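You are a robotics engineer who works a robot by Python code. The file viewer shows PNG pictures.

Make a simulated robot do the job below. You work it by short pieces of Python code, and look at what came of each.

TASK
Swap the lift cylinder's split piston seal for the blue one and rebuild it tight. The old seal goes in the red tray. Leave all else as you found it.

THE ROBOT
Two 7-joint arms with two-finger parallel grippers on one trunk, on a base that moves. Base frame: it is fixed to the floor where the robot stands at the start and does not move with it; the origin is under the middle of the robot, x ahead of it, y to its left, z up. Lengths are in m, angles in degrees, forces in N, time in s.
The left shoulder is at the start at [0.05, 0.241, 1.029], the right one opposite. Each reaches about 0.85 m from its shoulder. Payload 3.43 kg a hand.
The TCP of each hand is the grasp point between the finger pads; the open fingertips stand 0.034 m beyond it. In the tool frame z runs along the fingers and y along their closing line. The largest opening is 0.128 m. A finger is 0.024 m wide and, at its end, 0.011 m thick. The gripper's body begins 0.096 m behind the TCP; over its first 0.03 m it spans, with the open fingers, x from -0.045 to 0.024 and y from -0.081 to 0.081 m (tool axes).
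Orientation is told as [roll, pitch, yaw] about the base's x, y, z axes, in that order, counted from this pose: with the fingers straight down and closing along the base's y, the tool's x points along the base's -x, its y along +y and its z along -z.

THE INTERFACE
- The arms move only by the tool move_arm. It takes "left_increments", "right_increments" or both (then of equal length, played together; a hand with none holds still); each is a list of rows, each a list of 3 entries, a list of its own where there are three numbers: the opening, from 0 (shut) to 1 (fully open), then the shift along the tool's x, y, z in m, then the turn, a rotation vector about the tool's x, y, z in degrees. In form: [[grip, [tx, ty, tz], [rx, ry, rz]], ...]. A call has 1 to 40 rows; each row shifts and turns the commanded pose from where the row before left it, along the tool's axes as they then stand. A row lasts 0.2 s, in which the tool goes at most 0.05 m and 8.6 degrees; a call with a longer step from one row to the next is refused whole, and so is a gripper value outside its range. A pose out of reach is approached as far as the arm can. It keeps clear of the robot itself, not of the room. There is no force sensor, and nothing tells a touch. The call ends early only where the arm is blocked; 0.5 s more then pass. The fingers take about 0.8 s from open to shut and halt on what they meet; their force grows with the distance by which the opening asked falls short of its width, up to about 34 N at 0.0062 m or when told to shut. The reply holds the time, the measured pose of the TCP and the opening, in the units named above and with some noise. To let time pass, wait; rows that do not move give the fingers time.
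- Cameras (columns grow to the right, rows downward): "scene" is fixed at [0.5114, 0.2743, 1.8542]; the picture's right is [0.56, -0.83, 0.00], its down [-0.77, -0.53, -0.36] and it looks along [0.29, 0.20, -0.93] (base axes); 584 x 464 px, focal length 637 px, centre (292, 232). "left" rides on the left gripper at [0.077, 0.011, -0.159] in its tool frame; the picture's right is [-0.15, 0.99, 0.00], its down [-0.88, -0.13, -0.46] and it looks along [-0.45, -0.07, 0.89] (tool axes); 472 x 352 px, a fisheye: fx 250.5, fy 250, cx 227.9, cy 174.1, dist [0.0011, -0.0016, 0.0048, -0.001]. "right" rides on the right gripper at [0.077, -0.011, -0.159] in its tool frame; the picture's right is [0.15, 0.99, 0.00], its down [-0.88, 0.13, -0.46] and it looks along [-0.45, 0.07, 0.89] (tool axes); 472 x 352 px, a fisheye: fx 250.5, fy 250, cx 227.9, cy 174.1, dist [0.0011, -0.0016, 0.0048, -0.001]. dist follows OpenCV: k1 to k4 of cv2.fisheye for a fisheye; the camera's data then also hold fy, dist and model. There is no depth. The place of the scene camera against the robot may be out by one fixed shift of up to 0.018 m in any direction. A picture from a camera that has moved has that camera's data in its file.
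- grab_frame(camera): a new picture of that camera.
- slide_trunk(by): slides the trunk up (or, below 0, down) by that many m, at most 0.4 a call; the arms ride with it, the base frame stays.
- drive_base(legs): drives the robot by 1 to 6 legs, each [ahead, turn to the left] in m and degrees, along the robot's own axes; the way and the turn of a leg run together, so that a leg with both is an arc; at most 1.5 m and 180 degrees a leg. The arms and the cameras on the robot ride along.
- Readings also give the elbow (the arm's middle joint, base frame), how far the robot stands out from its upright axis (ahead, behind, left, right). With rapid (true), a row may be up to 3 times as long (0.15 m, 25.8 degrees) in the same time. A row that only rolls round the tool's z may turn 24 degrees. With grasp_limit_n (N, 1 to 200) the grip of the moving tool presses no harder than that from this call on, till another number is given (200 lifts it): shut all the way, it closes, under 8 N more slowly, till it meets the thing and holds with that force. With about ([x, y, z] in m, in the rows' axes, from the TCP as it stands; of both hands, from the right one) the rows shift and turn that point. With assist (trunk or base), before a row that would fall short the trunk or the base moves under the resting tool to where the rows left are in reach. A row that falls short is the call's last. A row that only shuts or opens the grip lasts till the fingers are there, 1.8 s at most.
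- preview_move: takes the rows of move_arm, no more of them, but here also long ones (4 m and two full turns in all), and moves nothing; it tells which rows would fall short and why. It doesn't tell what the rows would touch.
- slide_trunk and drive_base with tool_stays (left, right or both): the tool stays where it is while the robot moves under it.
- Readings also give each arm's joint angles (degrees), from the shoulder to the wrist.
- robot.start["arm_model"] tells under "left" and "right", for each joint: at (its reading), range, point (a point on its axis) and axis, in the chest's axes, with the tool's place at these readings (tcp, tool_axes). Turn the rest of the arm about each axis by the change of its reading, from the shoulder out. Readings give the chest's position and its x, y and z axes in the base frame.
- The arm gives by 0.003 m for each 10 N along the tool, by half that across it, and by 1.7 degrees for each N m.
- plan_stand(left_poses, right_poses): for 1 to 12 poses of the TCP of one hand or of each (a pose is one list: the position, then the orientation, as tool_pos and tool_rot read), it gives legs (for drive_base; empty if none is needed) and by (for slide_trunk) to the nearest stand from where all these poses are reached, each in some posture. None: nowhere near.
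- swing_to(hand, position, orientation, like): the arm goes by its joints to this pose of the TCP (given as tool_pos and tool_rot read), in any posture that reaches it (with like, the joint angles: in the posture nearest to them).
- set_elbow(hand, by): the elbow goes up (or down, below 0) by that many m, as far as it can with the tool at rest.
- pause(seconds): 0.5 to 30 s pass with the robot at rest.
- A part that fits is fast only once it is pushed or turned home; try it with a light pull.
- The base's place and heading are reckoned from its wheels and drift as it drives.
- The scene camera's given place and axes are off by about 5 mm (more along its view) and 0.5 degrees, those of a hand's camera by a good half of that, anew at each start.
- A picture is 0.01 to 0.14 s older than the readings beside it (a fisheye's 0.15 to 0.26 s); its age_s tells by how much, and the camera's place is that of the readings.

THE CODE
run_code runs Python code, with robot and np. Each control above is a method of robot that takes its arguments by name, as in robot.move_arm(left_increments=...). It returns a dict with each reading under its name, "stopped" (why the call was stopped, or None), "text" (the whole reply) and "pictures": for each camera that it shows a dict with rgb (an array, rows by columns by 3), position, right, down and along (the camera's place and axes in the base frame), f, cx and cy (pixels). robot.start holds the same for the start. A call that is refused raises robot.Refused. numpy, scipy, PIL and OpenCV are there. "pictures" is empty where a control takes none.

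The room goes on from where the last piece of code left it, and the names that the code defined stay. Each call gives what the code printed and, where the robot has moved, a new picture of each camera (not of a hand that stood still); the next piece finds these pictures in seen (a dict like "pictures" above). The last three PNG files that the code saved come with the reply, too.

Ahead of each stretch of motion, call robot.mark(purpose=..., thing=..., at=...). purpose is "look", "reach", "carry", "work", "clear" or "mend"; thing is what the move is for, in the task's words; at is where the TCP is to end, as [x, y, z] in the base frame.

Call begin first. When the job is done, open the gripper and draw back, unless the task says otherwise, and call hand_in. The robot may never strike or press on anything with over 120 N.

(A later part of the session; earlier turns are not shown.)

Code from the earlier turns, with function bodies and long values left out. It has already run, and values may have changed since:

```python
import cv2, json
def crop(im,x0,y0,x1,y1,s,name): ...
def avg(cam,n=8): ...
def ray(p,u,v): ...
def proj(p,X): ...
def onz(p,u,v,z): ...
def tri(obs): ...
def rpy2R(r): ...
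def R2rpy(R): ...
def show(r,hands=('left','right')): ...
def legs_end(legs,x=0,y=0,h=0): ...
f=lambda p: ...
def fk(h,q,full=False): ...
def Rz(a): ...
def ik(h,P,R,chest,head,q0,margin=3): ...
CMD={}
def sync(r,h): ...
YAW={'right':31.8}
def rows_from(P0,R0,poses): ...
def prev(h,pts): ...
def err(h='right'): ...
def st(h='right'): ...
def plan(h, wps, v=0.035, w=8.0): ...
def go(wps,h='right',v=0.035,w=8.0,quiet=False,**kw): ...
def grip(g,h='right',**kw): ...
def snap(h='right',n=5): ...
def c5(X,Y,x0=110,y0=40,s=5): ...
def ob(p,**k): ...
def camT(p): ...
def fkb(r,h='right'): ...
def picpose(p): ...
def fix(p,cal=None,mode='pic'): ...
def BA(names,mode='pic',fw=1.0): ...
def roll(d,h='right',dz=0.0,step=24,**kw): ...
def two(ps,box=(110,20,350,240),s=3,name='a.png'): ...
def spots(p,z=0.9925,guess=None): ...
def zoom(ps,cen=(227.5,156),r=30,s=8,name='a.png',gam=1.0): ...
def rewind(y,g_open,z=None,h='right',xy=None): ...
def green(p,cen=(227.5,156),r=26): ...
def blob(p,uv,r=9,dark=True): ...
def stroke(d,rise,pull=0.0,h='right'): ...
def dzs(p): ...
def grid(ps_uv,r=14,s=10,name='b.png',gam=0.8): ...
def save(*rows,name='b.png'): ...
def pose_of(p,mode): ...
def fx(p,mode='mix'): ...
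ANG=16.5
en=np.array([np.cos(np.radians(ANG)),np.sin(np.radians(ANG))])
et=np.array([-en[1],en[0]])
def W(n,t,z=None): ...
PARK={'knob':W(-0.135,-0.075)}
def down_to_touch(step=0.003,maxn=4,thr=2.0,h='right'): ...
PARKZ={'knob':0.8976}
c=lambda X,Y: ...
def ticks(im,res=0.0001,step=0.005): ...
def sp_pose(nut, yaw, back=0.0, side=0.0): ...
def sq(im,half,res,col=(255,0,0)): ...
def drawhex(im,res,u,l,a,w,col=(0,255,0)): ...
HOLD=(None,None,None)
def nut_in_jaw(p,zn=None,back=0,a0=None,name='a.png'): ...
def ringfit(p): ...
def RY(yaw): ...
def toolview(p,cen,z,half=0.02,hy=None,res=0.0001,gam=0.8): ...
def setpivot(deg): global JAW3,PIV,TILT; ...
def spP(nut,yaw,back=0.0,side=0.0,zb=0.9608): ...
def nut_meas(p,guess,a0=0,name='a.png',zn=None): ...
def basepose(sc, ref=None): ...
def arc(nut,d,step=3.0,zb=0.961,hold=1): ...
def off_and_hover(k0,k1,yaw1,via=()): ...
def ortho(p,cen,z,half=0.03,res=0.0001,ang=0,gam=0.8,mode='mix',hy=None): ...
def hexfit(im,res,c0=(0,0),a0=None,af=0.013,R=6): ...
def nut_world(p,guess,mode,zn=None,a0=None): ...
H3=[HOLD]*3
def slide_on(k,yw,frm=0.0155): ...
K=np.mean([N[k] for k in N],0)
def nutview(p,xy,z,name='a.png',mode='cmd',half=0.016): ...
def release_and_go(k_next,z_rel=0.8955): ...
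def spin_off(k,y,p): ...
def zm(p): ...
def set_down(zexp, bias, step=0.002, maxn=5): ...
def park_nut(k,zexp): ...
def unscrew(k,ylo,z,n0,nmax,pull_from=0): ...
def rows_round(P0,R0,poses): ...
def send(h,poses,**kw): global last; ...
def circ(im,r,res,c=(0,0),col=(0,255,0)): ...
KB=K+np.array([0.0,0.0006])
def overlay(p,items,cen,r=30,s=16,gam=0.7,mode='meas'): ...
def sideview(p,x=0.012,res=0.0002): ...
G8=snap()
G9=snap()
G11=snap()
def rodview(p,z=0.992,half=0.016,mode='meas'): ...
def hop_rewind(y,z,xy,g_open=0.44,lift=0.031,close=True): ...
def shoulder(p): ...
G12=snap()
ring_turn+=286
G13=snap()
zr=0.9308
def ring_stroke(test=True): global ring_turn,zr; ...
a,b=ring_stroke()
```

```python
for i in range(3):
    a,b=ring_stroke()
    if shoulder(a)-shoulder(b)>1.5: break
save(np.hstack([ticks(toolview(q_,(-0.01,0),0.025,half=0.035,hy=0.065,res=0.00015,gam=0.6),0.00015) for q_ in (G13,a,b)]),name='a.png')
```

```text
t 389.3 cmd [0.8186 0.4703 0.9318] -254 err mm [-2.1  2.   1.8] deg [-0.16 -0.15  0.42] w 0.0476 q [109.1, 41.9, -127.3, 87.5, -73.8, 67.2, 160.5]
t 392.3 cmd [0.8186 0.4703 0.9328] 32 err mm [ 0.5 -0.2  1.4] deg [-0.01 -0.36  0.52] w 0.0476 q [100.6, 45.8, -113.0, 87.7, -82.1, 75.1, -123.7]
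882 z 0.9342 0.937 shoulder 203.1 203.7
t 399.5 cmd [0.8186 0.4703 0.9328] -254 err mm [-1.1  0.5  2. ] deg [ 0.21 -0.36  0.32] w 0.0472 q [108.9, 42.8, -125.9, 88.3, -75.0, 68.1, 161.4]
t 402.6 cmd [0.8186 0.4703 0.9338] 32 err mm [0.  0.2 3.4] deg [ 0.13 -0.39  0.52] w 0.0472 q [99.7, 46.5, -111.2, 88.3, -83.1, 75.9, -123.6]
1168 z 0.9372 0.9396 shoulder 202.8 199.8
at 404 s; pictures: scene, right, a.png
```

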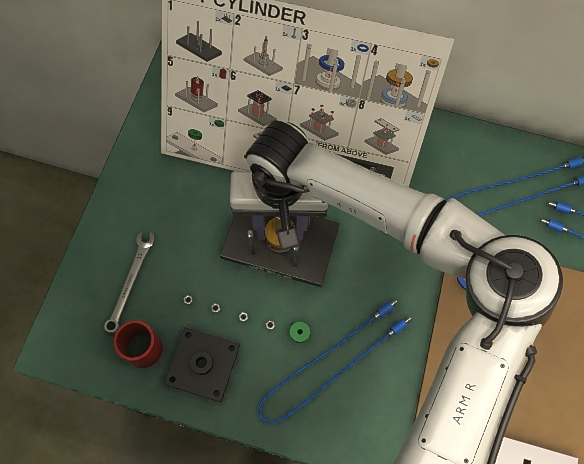

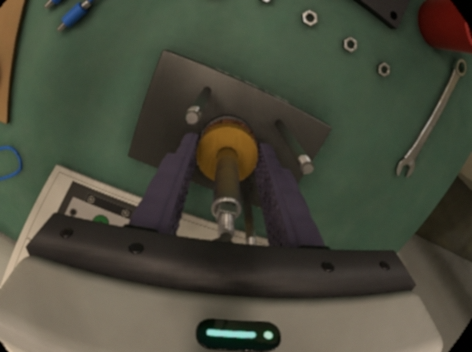

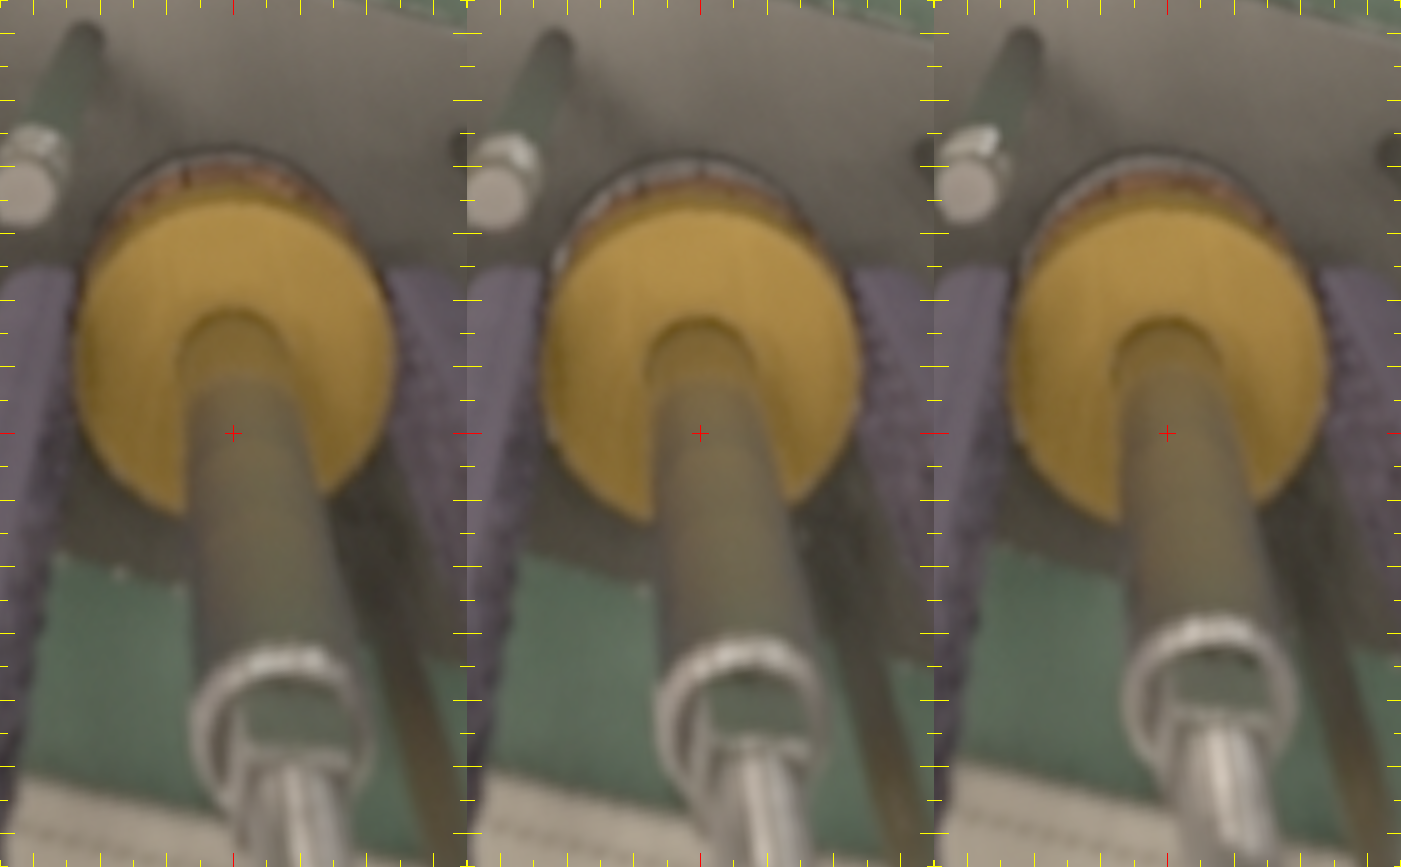

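```python
PARK['ring']=W(0.02,-0.145)
robot.mark(purpose='carry',thing='brass piston ring',at=[*PARK['ring'],0.899])
go([([*KB,0.955],24,0,0.005)]+H3)
G14=snap(); print(dzs(G14))
save(np.hstack([ticks(toolview(G14,(0.0,0),0.025,half=0.035,hy=0.065,res=0.00015,gam=0.6),0.00015),ticks(ortho(G14,K,0.99,half=0.035,hy=0.065,res=0.00015,ang=ANG,gam=0.6,mode='meas'),0.00015),ticks(ortho(G8,K,0.99,half=0.035,hy=0.065,res=0.00015,ang=ANG,gam=0.6,mode='meas'),0.00015)]),name='a.png')
```

```text
t 405.8 cmd [0.8186 0.4703 0.955 ] 24 err mm [-1.  -0.4  0.8] deg [-0.01 -0.22  0.42] w 0.0472 q [101.7, 46.7, -110.4, 88.5, -81.8, 78.4, -115.4]
(np.float64(0.800000000000356), np.float64(-0.33000276347305846))
at 406 s; pictures: scene, right, a.png
```

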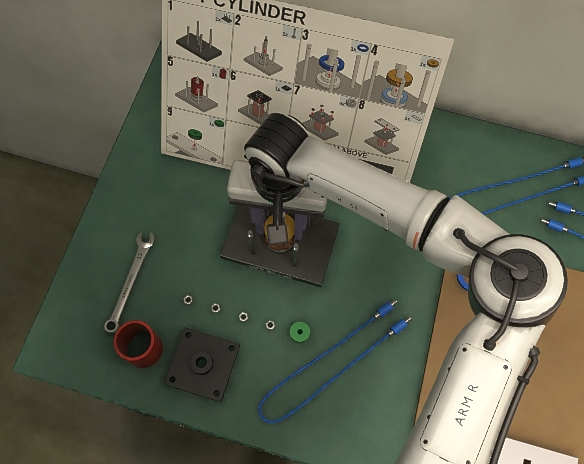

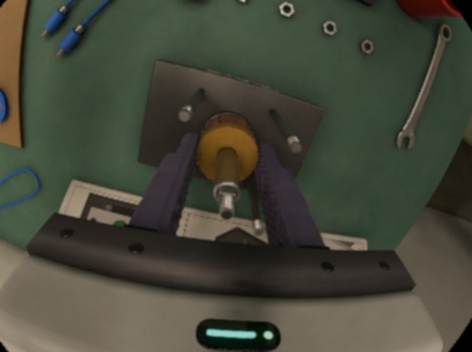

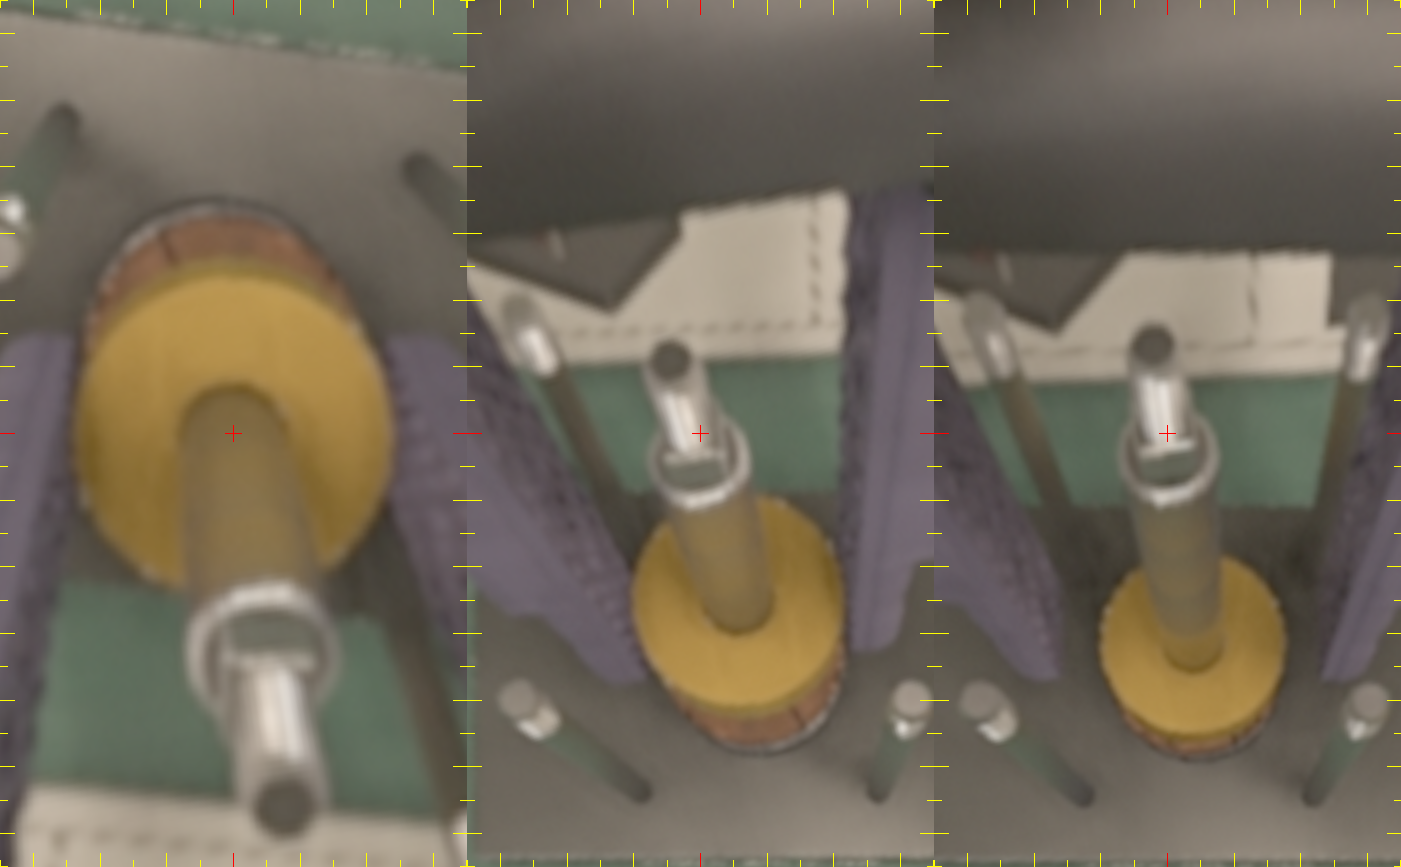

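```python
go([([*KB,1.012],24,0,0.012)]+H3); G15=snap(); print(dzs(G15))
go([([*KB,1.052],24,0,0.014)]+H3); G16=snap(); print(dzs(G16))
save(np.hstack([ticks(toolview(q_,(0.01,0),0.025,half=0.035,hy=0.055,res=0.00012,gam=0.6),0.00012) for q_ in (G15,G16)]),name='a.png')
```

```text
t 408.0 cmd [0.8186 0.4703 1.012 ] 24 err mm [-0.3  0.3  2.4] deg [-0.01 -0.22  0.22] w 0.0472 q [107.4, 46.4, -108.6, 87.6, -78.0, 84.8, -116.2]
(np.float64(2.400000000000402), np.float64(3.4510402330893974))
t 409.3 cmd [0.8186 0.4703 1.052 ] 24 err mm [-2.3  1.9  0.6] deg [-0.01 -0.22  0.32] w 0.0472 q [110.5, 45.9, -106.5, 86.2, -76.1, 89.5, -116.9]
(np.float64(0.6000000000008221), np.float64(0.861680475089388))
at 409 s; pictures: scene, right, a.png
```

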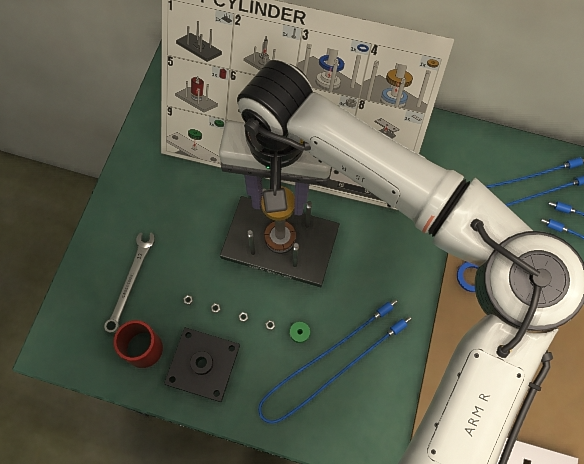

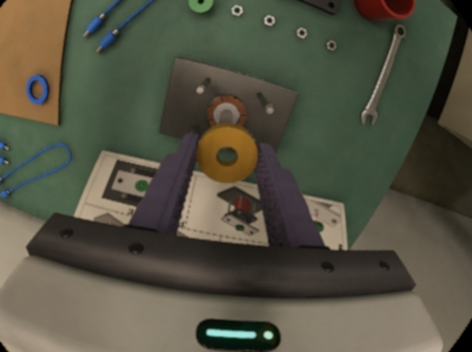

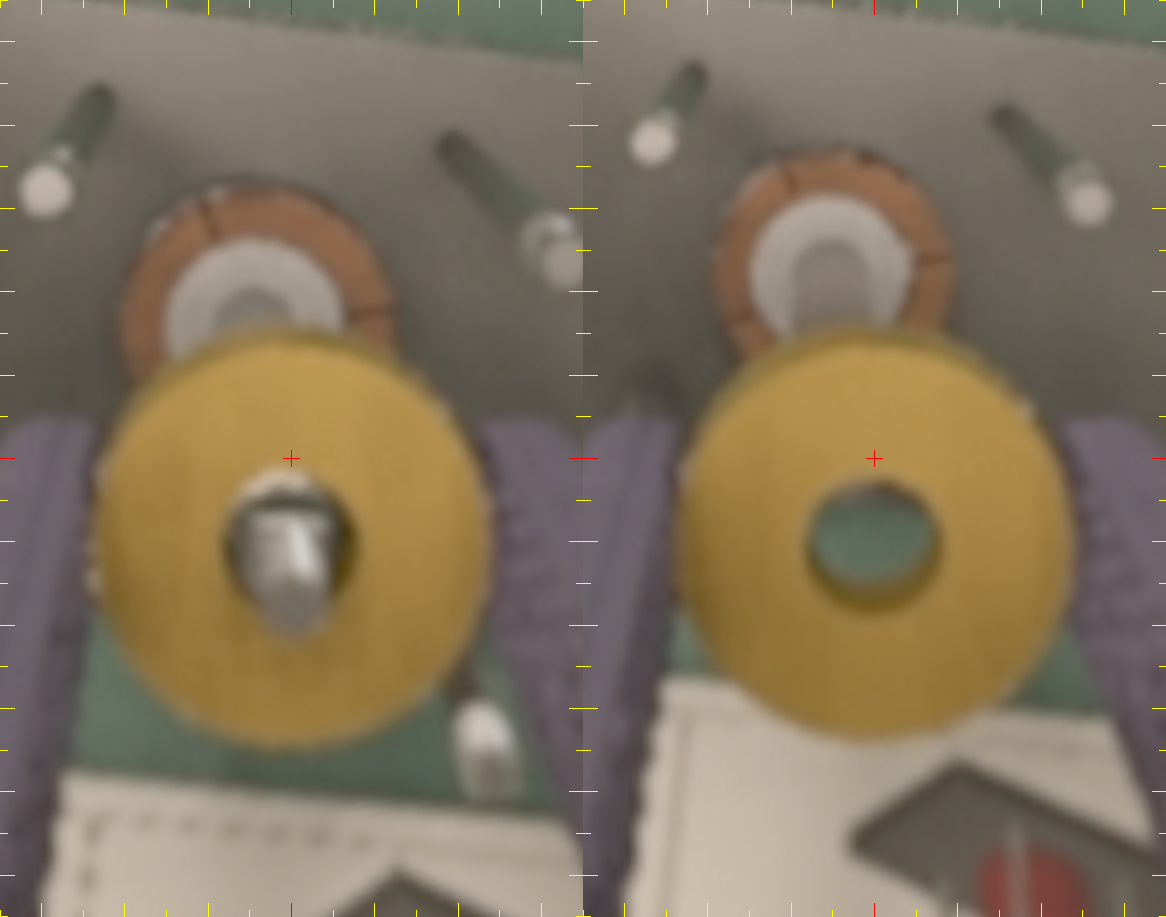

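```python
go([(W(0.005,-0.08,1.05),24,0),(W(0.018,-0.135,0.99),24,0),([*PARK['ring'],0.93],24,0),([*PARK['ring'],0.904],24,0,0.014)])
p=snap(n=2); zt,zc=set_down(0.8965,np.mean(dzs(p))/1000,step=0.002); print(zt,zc)
sc=avg('scene',8); crop(sc['rgb'],245,190,315,270,12,'a.png')
```

```text
t 411.9 cmd [0.8789 0.3363 0.904 ] 24 err mm [-1.8 -0.7  1.2] deg [-0.01 -0.22  0.32] w 0.0472 q [98.9, 67.9, -114.6, 94.7, -88.1, 73.4, -129.2]
cmd 0.895 meas 0.8972
cmd 0.893 meas 0.8947
cmd 0.891 meas 0.8944
0.8944005049892112 0.8922273971974687
at 414 s; pictures: scene, right, a.png
```

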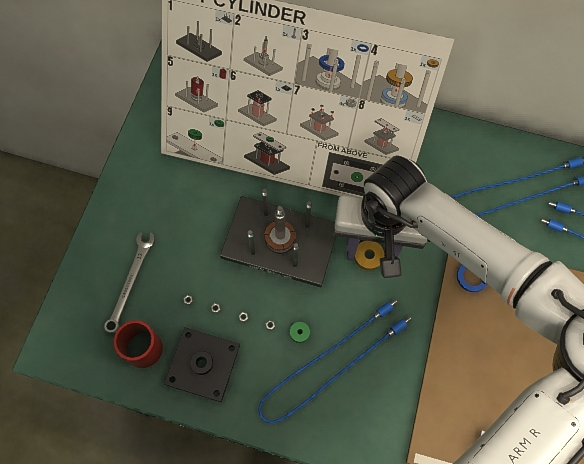

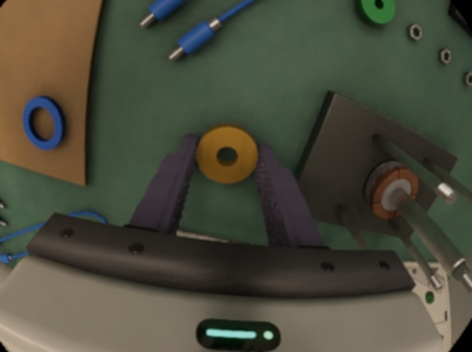

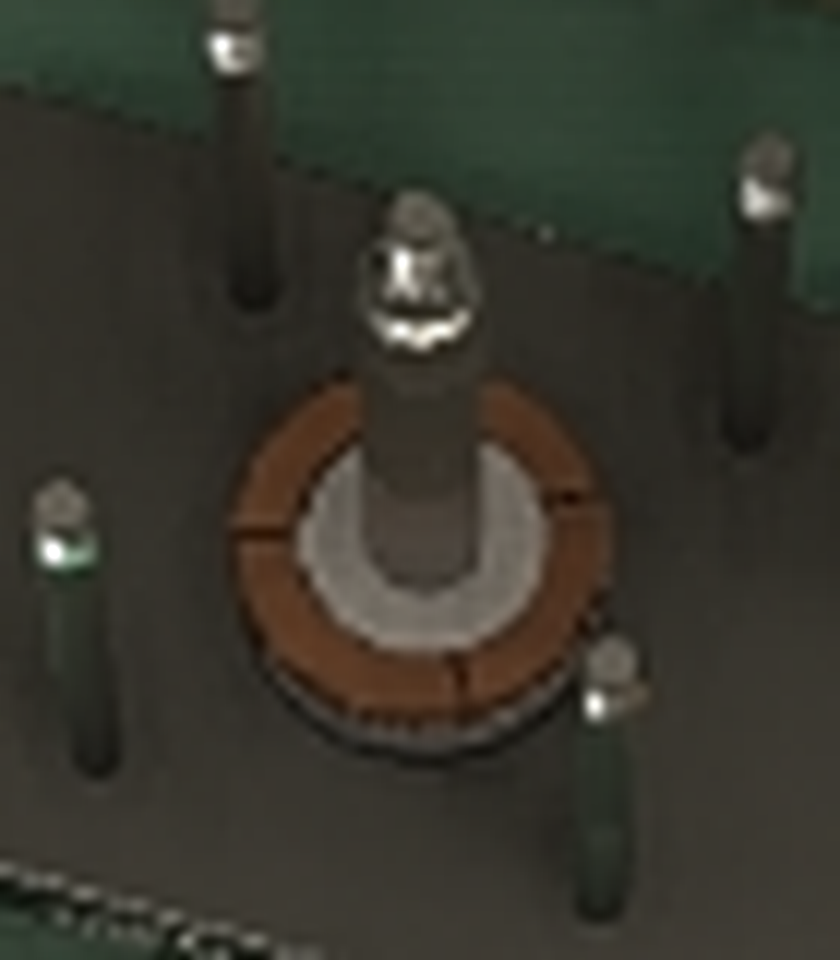

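```python
G17=snap(n=8)
a=overlay(G17,[],[*K,0.893],r=36,s=13)
b=overlay(G17,[(K,0.897,0.0247,(0,255,0)),(K,0.889,0.0247,(0,255,255)),(K,0.879,0.0247,(255,0,255)),(K,0.897,0.016,(255,255,0))],[*K,0.893],r=36,s=13)
save(b,name='a.png'); save(a,name='b.png')
```

```text
at 414 s; pictures: a.png, b.png
```

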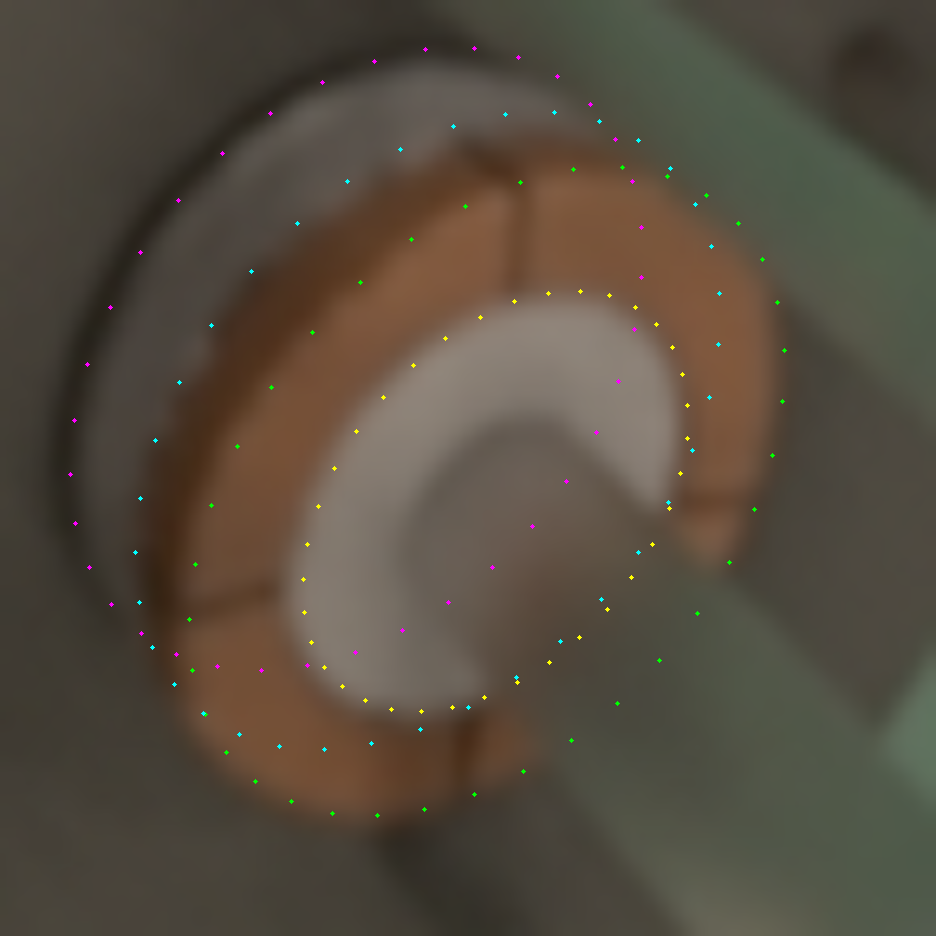

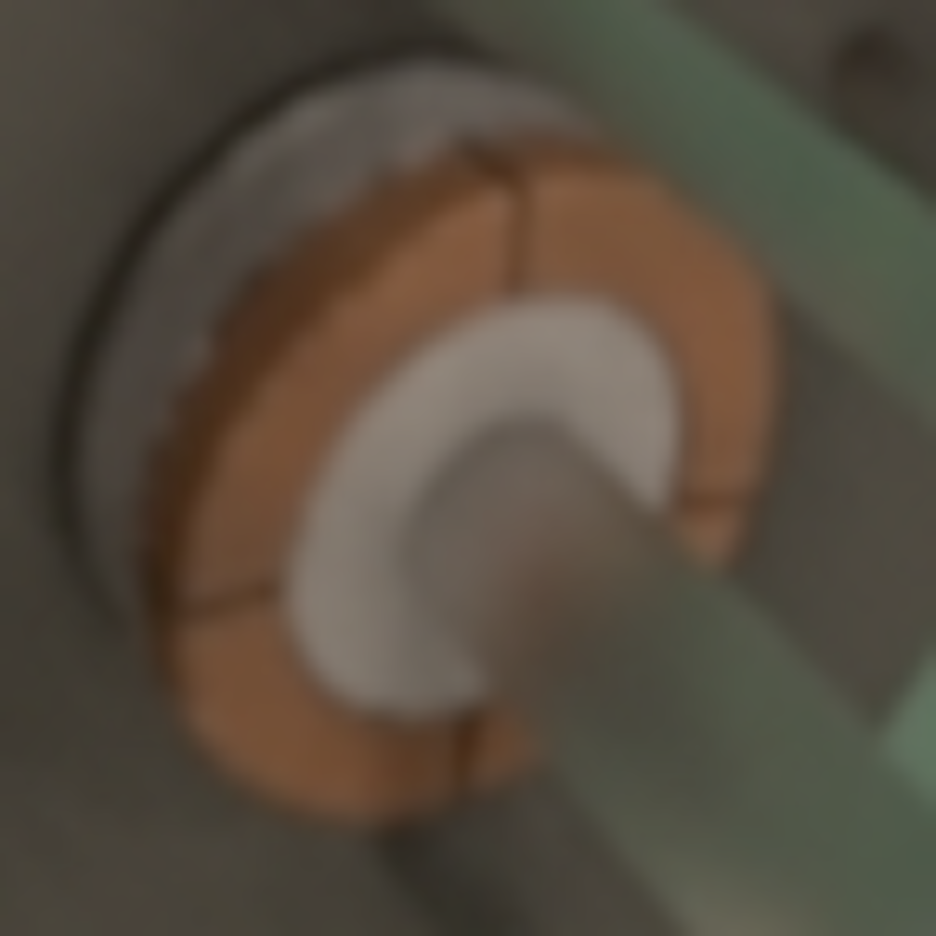

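```python
PARKZ['ring']=0.8945
P=PARK['ring']
robot.mark(purpose='clear',thing='brass piston ring',at=[*P,0.93])
go([([*P,0.8935],None,0)],quiet=True); send('right',[(CMD['right'][0],CMD['right'][1],0.48)])
robot.mark(purpose='reach',thing='old seal',at=[*K,0.9255])
YS=-73.5
go([([*P,0.93],None,0.48),(W(0.015,-0.125,1.0),-5,0.5),(W(0.005,-0.06,1.05),-45,0.5),([*KB,1.045],YS,0.5),([*KB,0.96],None,0.5,0.03),([*KB,0.936],None,0.48,0.012)]+H3,w=12)
S1=snap(); print(dzs(S1))
save(np.hstack([ticks(circ(ortho(S1,K,0.8965,half=0.04,res=0.00012,ang=ANG,gam=0.55,mode=m),0.0247,0.00012),0.00012) for m in ('cmd','meas')]),name='a.png')
for T in ([0.822,-0.222,0.93],):
    for y_ in (-73.5,-110):
        print(robot.preview_move(right_increments=rows_from(CMD['right'][0],CMD['right'][1],[(np.array([*KB,1.05]),RY(YS),0),(np.array([0.85,0.1,1.03]),RY(y_),0),(np.array([T[0],T[1],0.98]),RY(y_),0),(np.array([T[0],T[1],0.905]),RY(y_),0)]))['text'])
```

```text
t 419.0 cmd [0.8185 0.4703 0.936 ] -73.5 err mm [ 0.5 -1.9  1.6] deg [ 0.32 -0.01  0.32] w 0.0611 q [101.9, 46.0, -114.4, 87.8, -80.8, 74.5, -18.7]
(np.float64(1.600000000000601), np.float64(3.2000881681791826))
every row is in reach
every row is in reach
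at 419 s; pictures: scene, right, a.png
```

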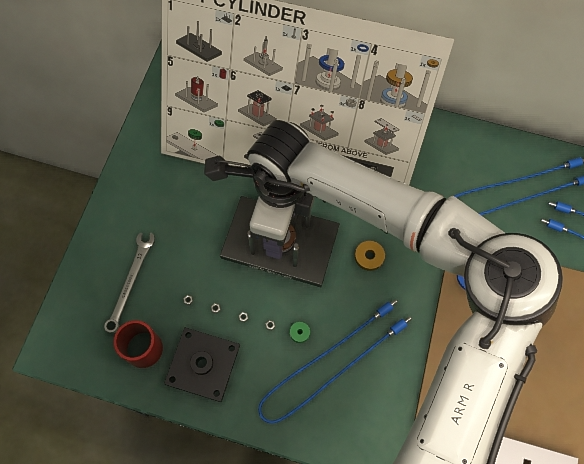

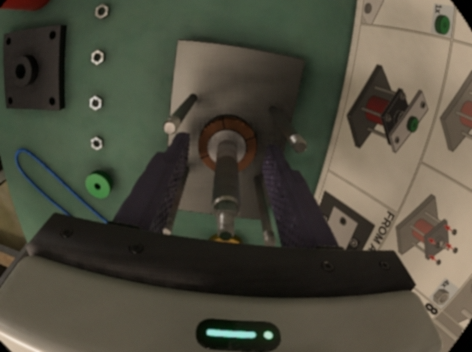

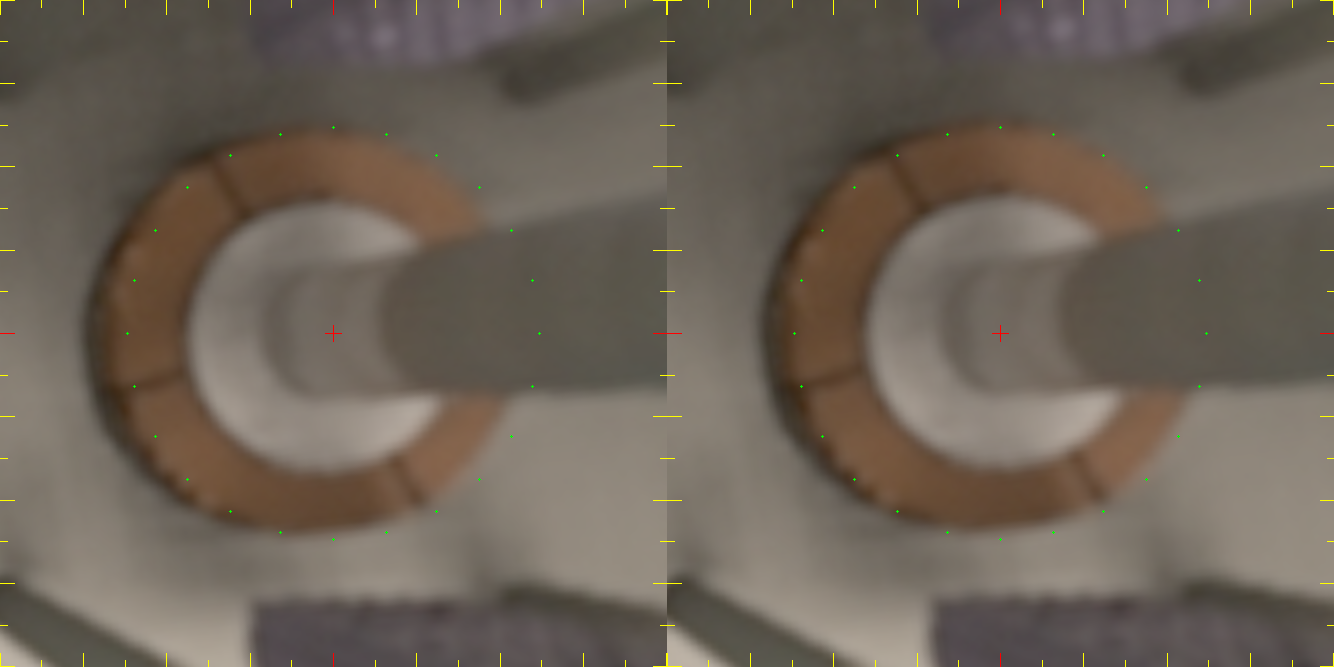

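```python
KS=KB+0.001*et
go([([*KS,0.9237],None,0.47,0.007),HOLD]); p=snap(n=1); print(zm(p))
grip(0); go(H3,quiet=True); S2=snap(); print(zm(S2))
robot.mark(purpose='carry',thing='old seal',at=[0.822,-0.225,0.908])
go([([*KS,0.9297],None,0,0.002)]+H3); S3=snap(); print(zm(S3))
save(np.hstack([ticks(toolview(q_,(-0.01,0),0.029,half=0.04,hy=0.065,res=0.00014,gam=0.6),0.00014) for q_ in (S2,S3)]),name='a.png')
```

```text
t 420.2 cmd [0.8183 0.4712 0.9237] -73.5 err mm [ 0.2 -1.5 -0.1] deg [0.29 0.09 0.32] w 0.0603 q [100.3, 45.5, -114.6, 87.3, -81.6, 73.0, -18.6]
0.9244067417044983
t 421.4 cmd [0.8183 0.4712 0.9237] -73.5 err mm [ 1.1 -0.3  0.9] deg [0.19 0.06 0.42] w 0.048 q [100.4, 45.6, -114.6, 87.4, -81.6, 73.1, -18.5]
0.9249322995156817
t 423.6 cmd [0.8183 0.4712 0.9297] -73.5 err mm [-0.1  0.1 -0.3] deg [ 0.12 -0.07  0.22] w 0.048 q [100.9, 45.6, -114.4, 87.6, -81.4, 73.7, -18.4]
0.9300480546523824
at 424 s; pictures: scene, right, a.png
```

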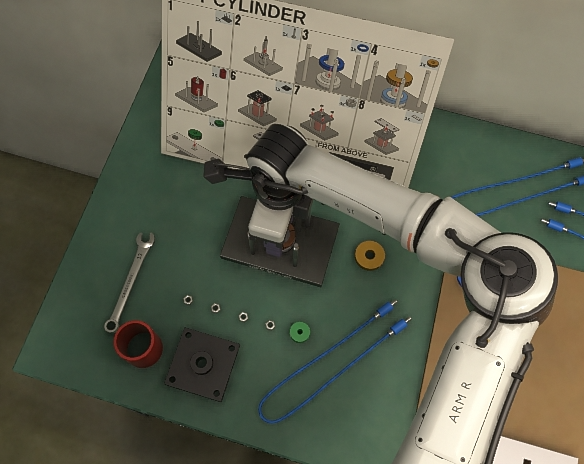

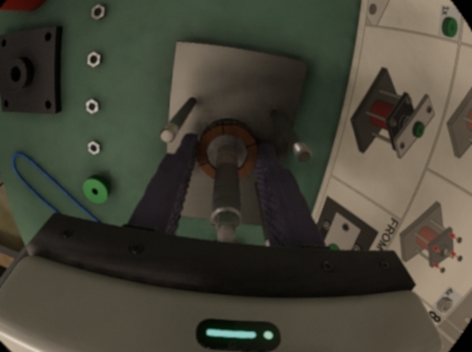

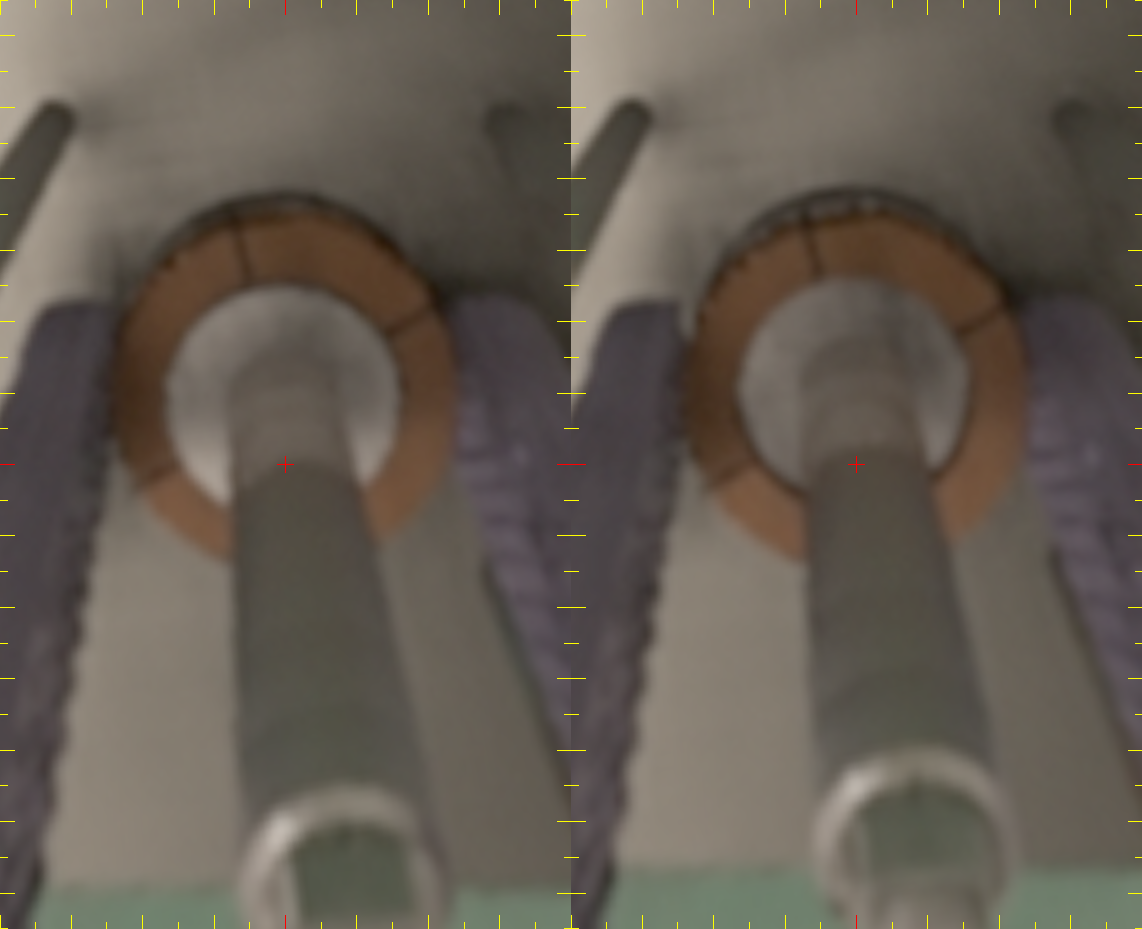

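```python
go([([*KS,0.945],None,0,0.005)]+H3,quiet=True); S4=snap()
go([([*KS,1.05],None,0,0.025),([0.825,0.40,1.06],None,0),([0.85,0.1,1.03],-85,0,0.045),([0.835,-0.15,0.99],-100,0,0.045),([0.826,-0.232,0.955],-105,0,0.03)]+H3)
S5=snap(); print(dzs(S5))
save(ticks(ortho(S5,CMD['right'][0],0.886,half=0.11,res=0.0003,ang=19,gam=0.8,mode='meas'),0.0003,0.01),name='a.png')
```

```text
t 430.6 cmd [ 0.8261 -0.232   0.955 ] -105 err mm [ 2.9  1.1 -3. ] deg [ 0.12 -0.34  0.22] w 0.048 q [94.6, 133.6, -93.2, 74.3, -92.9, 89.0, -85.2]
(np.float64(-3.0000000000000027), np.float64(-1.890036111037885))
at 431 s; pictures: scene, right, a.png
```

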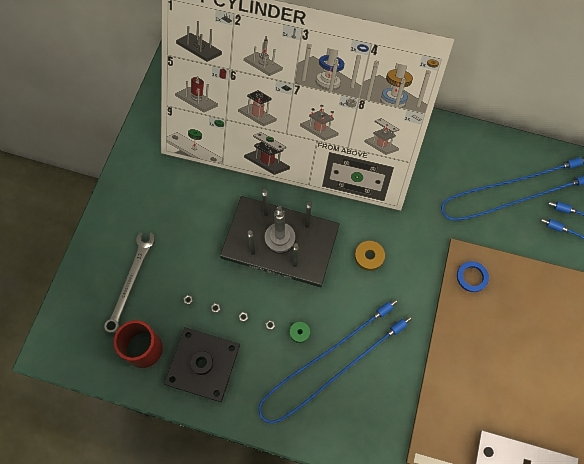

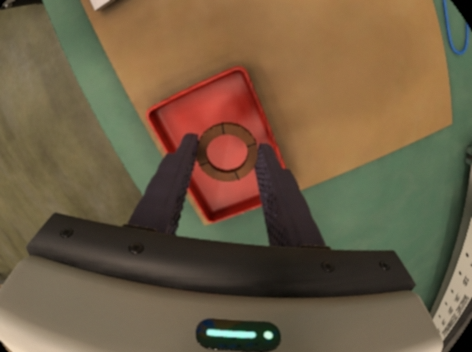

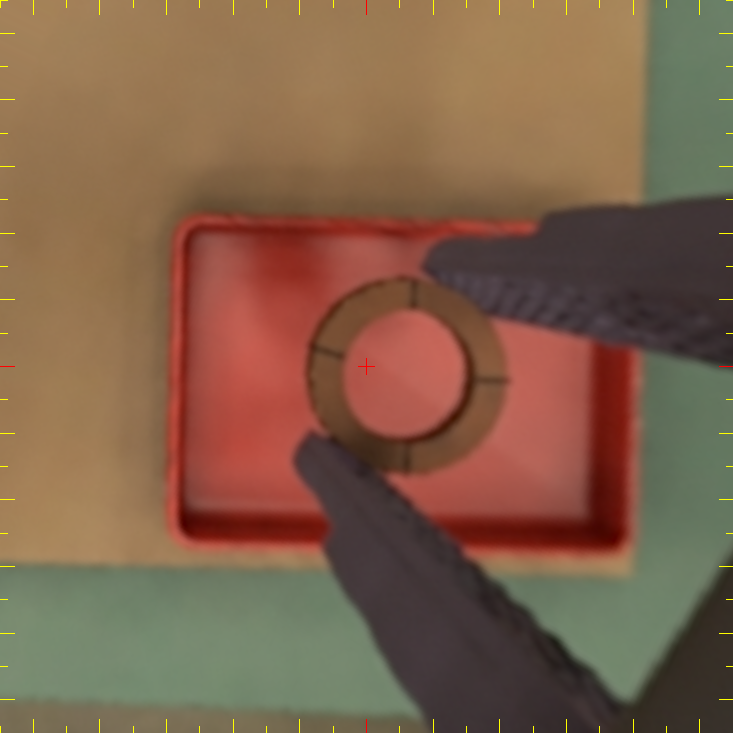

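```python
a19=np.radians(19); PT_=CMD['right'][0][:2]-0.008*np.array([np.cos(a19),np.sin(a19)])-0.005*np.array([-np.sin(a19),np.cos(a19)])
go([([*PT_,0.935],None,0,0.02),([*PT_,0.916],None,0,0.01)])
p=snap(n=2); zt,zc=set_down(0.9055,np.mean(dzs(p))/1000,step=0.002); print(zt,zc)
robot.mark(purpose='clear',thing='old seal',at=[*PT_,0.95])
go([([*PT_,zc+0.0012],None,0)],quiet=True); send('right',[(CMD['right'][0],CMD['right'][1],0.44)])
BS=np.array([0.9355,0.180])
robot.mark(purpose='reach',thing='blue seal',at=[*BS,0.903])
go([([*PT_,0.95],None,0.44,0.022),([0.85,-0.12,0.985],-95,0.48)]); S6=snap(n=2)
go([([0.92,0.12,0.97],-78,0.52,0.045),([*BS,0.945],YS,0.52,0.03),([*BS,0.92],YS,0.52,0.013)]+H3)
S7=snap(); print(dzs(S7))
save(np.hstack([ticks(circ(ortho(S7,BS,0.874,half=0.04,res=0.00012,ang=ANG,gam=0.7,mode=m),0.0247,0.00012),0.00012) for m in ('cmd','meas')]),name='a.png'); crop(S6['rgb'],0,0,472,352,2,'b.png')
```

```text
t 431.7 cmd [ 0.8202 -0.2393  0.916 ] -105 err mm [ 2.5  1.4 -0.7] deg [ 0.12 -0.34  0.22] w 0.048 q [97.2, 134.0, -99.4, 72.7, -93.4, 84.2, -86.8]
cmd 0.9064 meas 0.9072
cmd 0.9044 meas 0.9075
0.9074817074490764 0.9055971606663537
t 436.5 cmd [ 0.85  -0.12   0.985] -95 err mm [3.4 0.1 0.7] deg [-0.01 -0.1   0.12] w 0.0609 q [92.2, 129.8, -88.5, 91.3, -91.4, 93.1, -74.4]
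t 440.0 cmd [0.9355 0.18   0.92  ] -73.5 err mm [ 0.6  1.1 -0.7] deg [ 0.03 -0.1   0.52] w 0.0809 q [81.9, 88.8, -91.6, 90.7, -90.4, 80.2, -55.9]
(np.float64(-0.700000000000256), np.float64(1.1410007895958918))
at 440 s; pictures: scene, right, a.png, b.png
```

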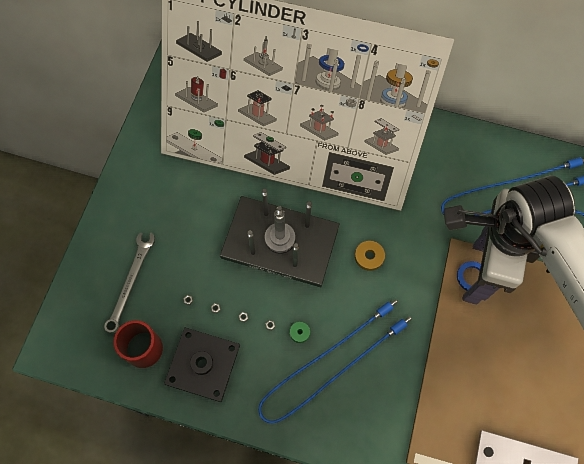

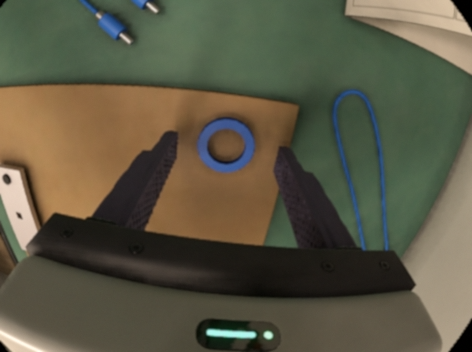

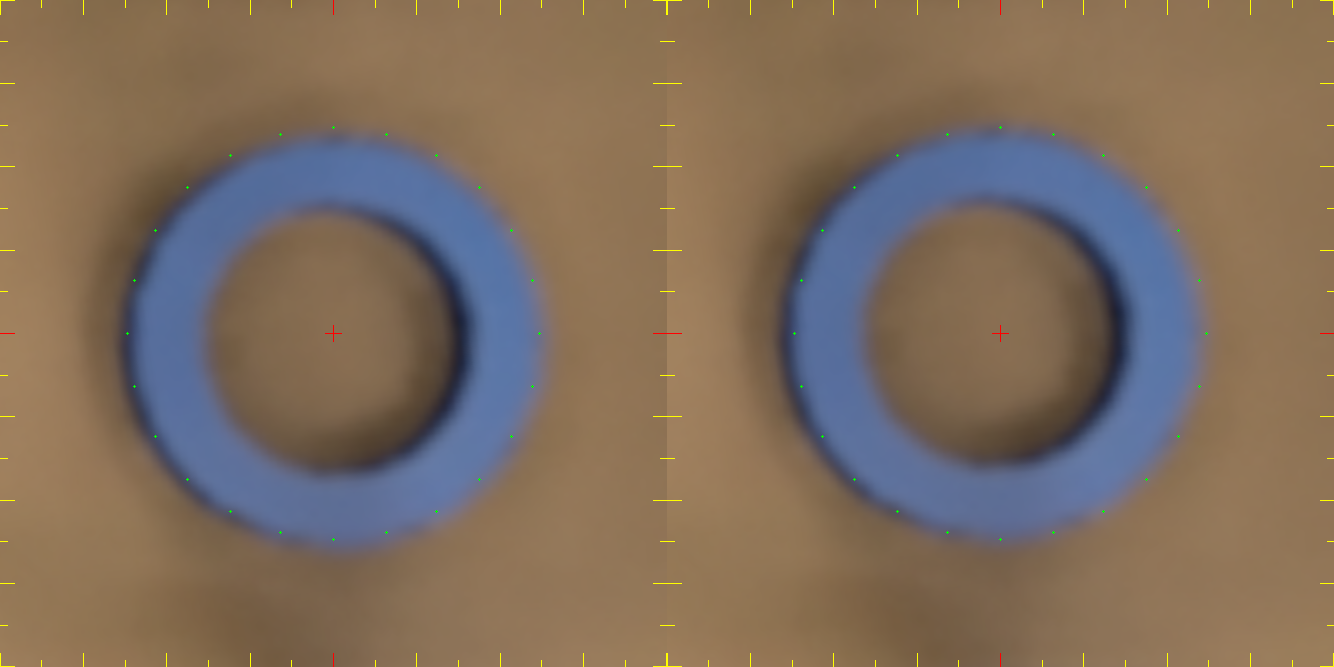

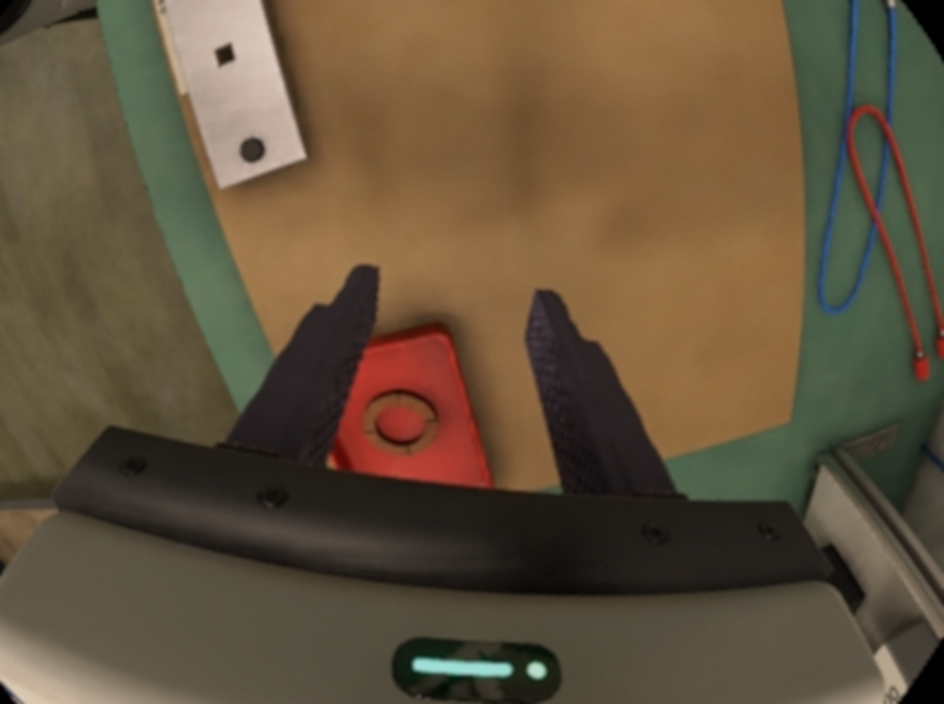

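```python
BS=BS-0.001*en-0.0007*et
go([([*BS,0.9034],YS,0.47,0.006),HOLD]); p=snap(n=1); print(zm(p))
grip(0); S8=snap(); print(zm(S8))
robot.mark(purpose='carry',thing='blue seal',at=[*K,0.925])
go([([*BS,0.915],None,0,0.012),([0.91,0.22,0.98],None,0),([0.85,0.38,1.05],None,0,0.045),([*KS,1.055],None,0),([*KS,1.02],None,0,0.018),([*KS,0.955],None,0,0.022),([*KS,0.9365],None,0,0.009)]+H3)
S9=snap(); print(zm(S9),dzs(S9))
save(np.hstack([ticks(toolview(q_,(0.0,0),0.029,half=0.033,hy=0.045,res=0.00014,gam=0.6),0.00014) for q_ in (S3,S4,S9)]),name='a.png'); print(zm(S3),zm(S4))
```

```text
t 441.5 cmd [0.9348 0.179  0.9034] -73.5 err mm [0.6 0.7 1.2] deg [-0.1  -0.03  0.52] w 0.0654 q [80.0, 88.3, -92.7, 90.1, -90.4, 77.4, -55.9]
0.904402589912977
t 442.4 cmd [0.9348 0.179  0.9034] -73.5 err mm [0.7 0.8 1.6] deg [-0.1  -0.03  0.52] w 0.0483 q [80.0, 88.3, -92.6, 90.1, -90.4, 77.4, -55.9]
0.9047986055271244
t 447.1 cmd [0.8183 0.4712 0.9365] -73.5 err mm [1.4 0.3 0.5] deg [ 0.34 -0.11  0.42] w 0.0483 q [83.3, 48.1, -87.0, 87.6, -94.5, 87.5, -18.2]
0.9380107210837103 (np.float64(0.4999999999993898), np.float64(2.521442167419896))
0.9300480546523824 0.9464212224857769
at 447 s; pictures: scene, right, a.png
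```

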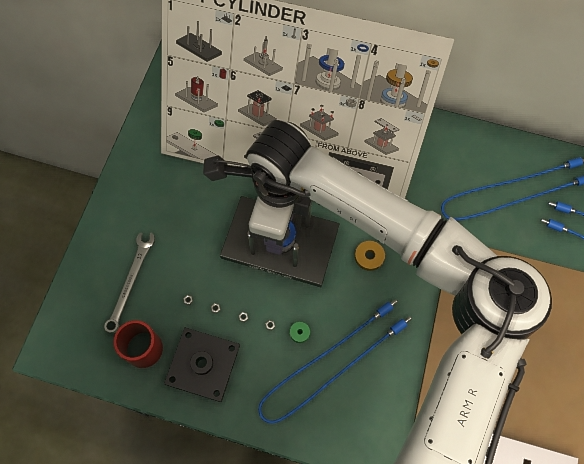

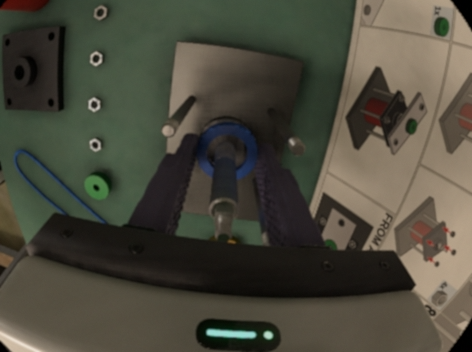

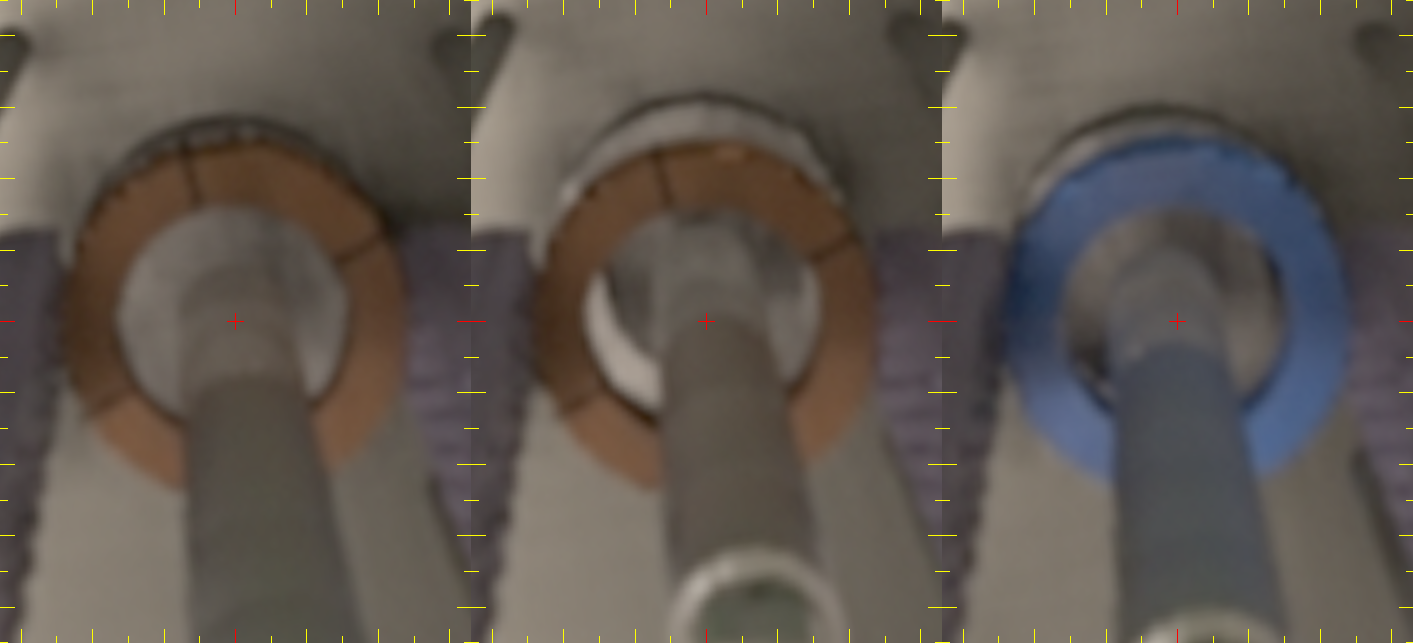

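```python
KS2=KS-0.0014*en
robot.mark(purpose='work',thing='blue seal',at=[*KS2,0.925])
go([([*KS2,0.933],None,0,0.003),([*KS2,0.9285],None,0,0.0016)]+H3); S10=snap(); print(zm(S10))
save(np.hstack([ticks(toolview(q_,(0.0,0),0.029,half=0.033,hy=0.045,res=0.00014,gam=0.6),0.00014) for q_ in (S3,S10)]),name='a.png')
```

```text
t 448.8 cmd [0.817  0.4708 0.9285] -73.5 err mm [ 0.1 -1.1  0.9] deg [ 0.34 -0.11  0.42] w 0.0483 q [82.5, 48.2, -87.2, 88.0, -95.0, 86.7, -17.9]
0.9294114298699893
at 449 s; pictures: scene, right, a.png
```

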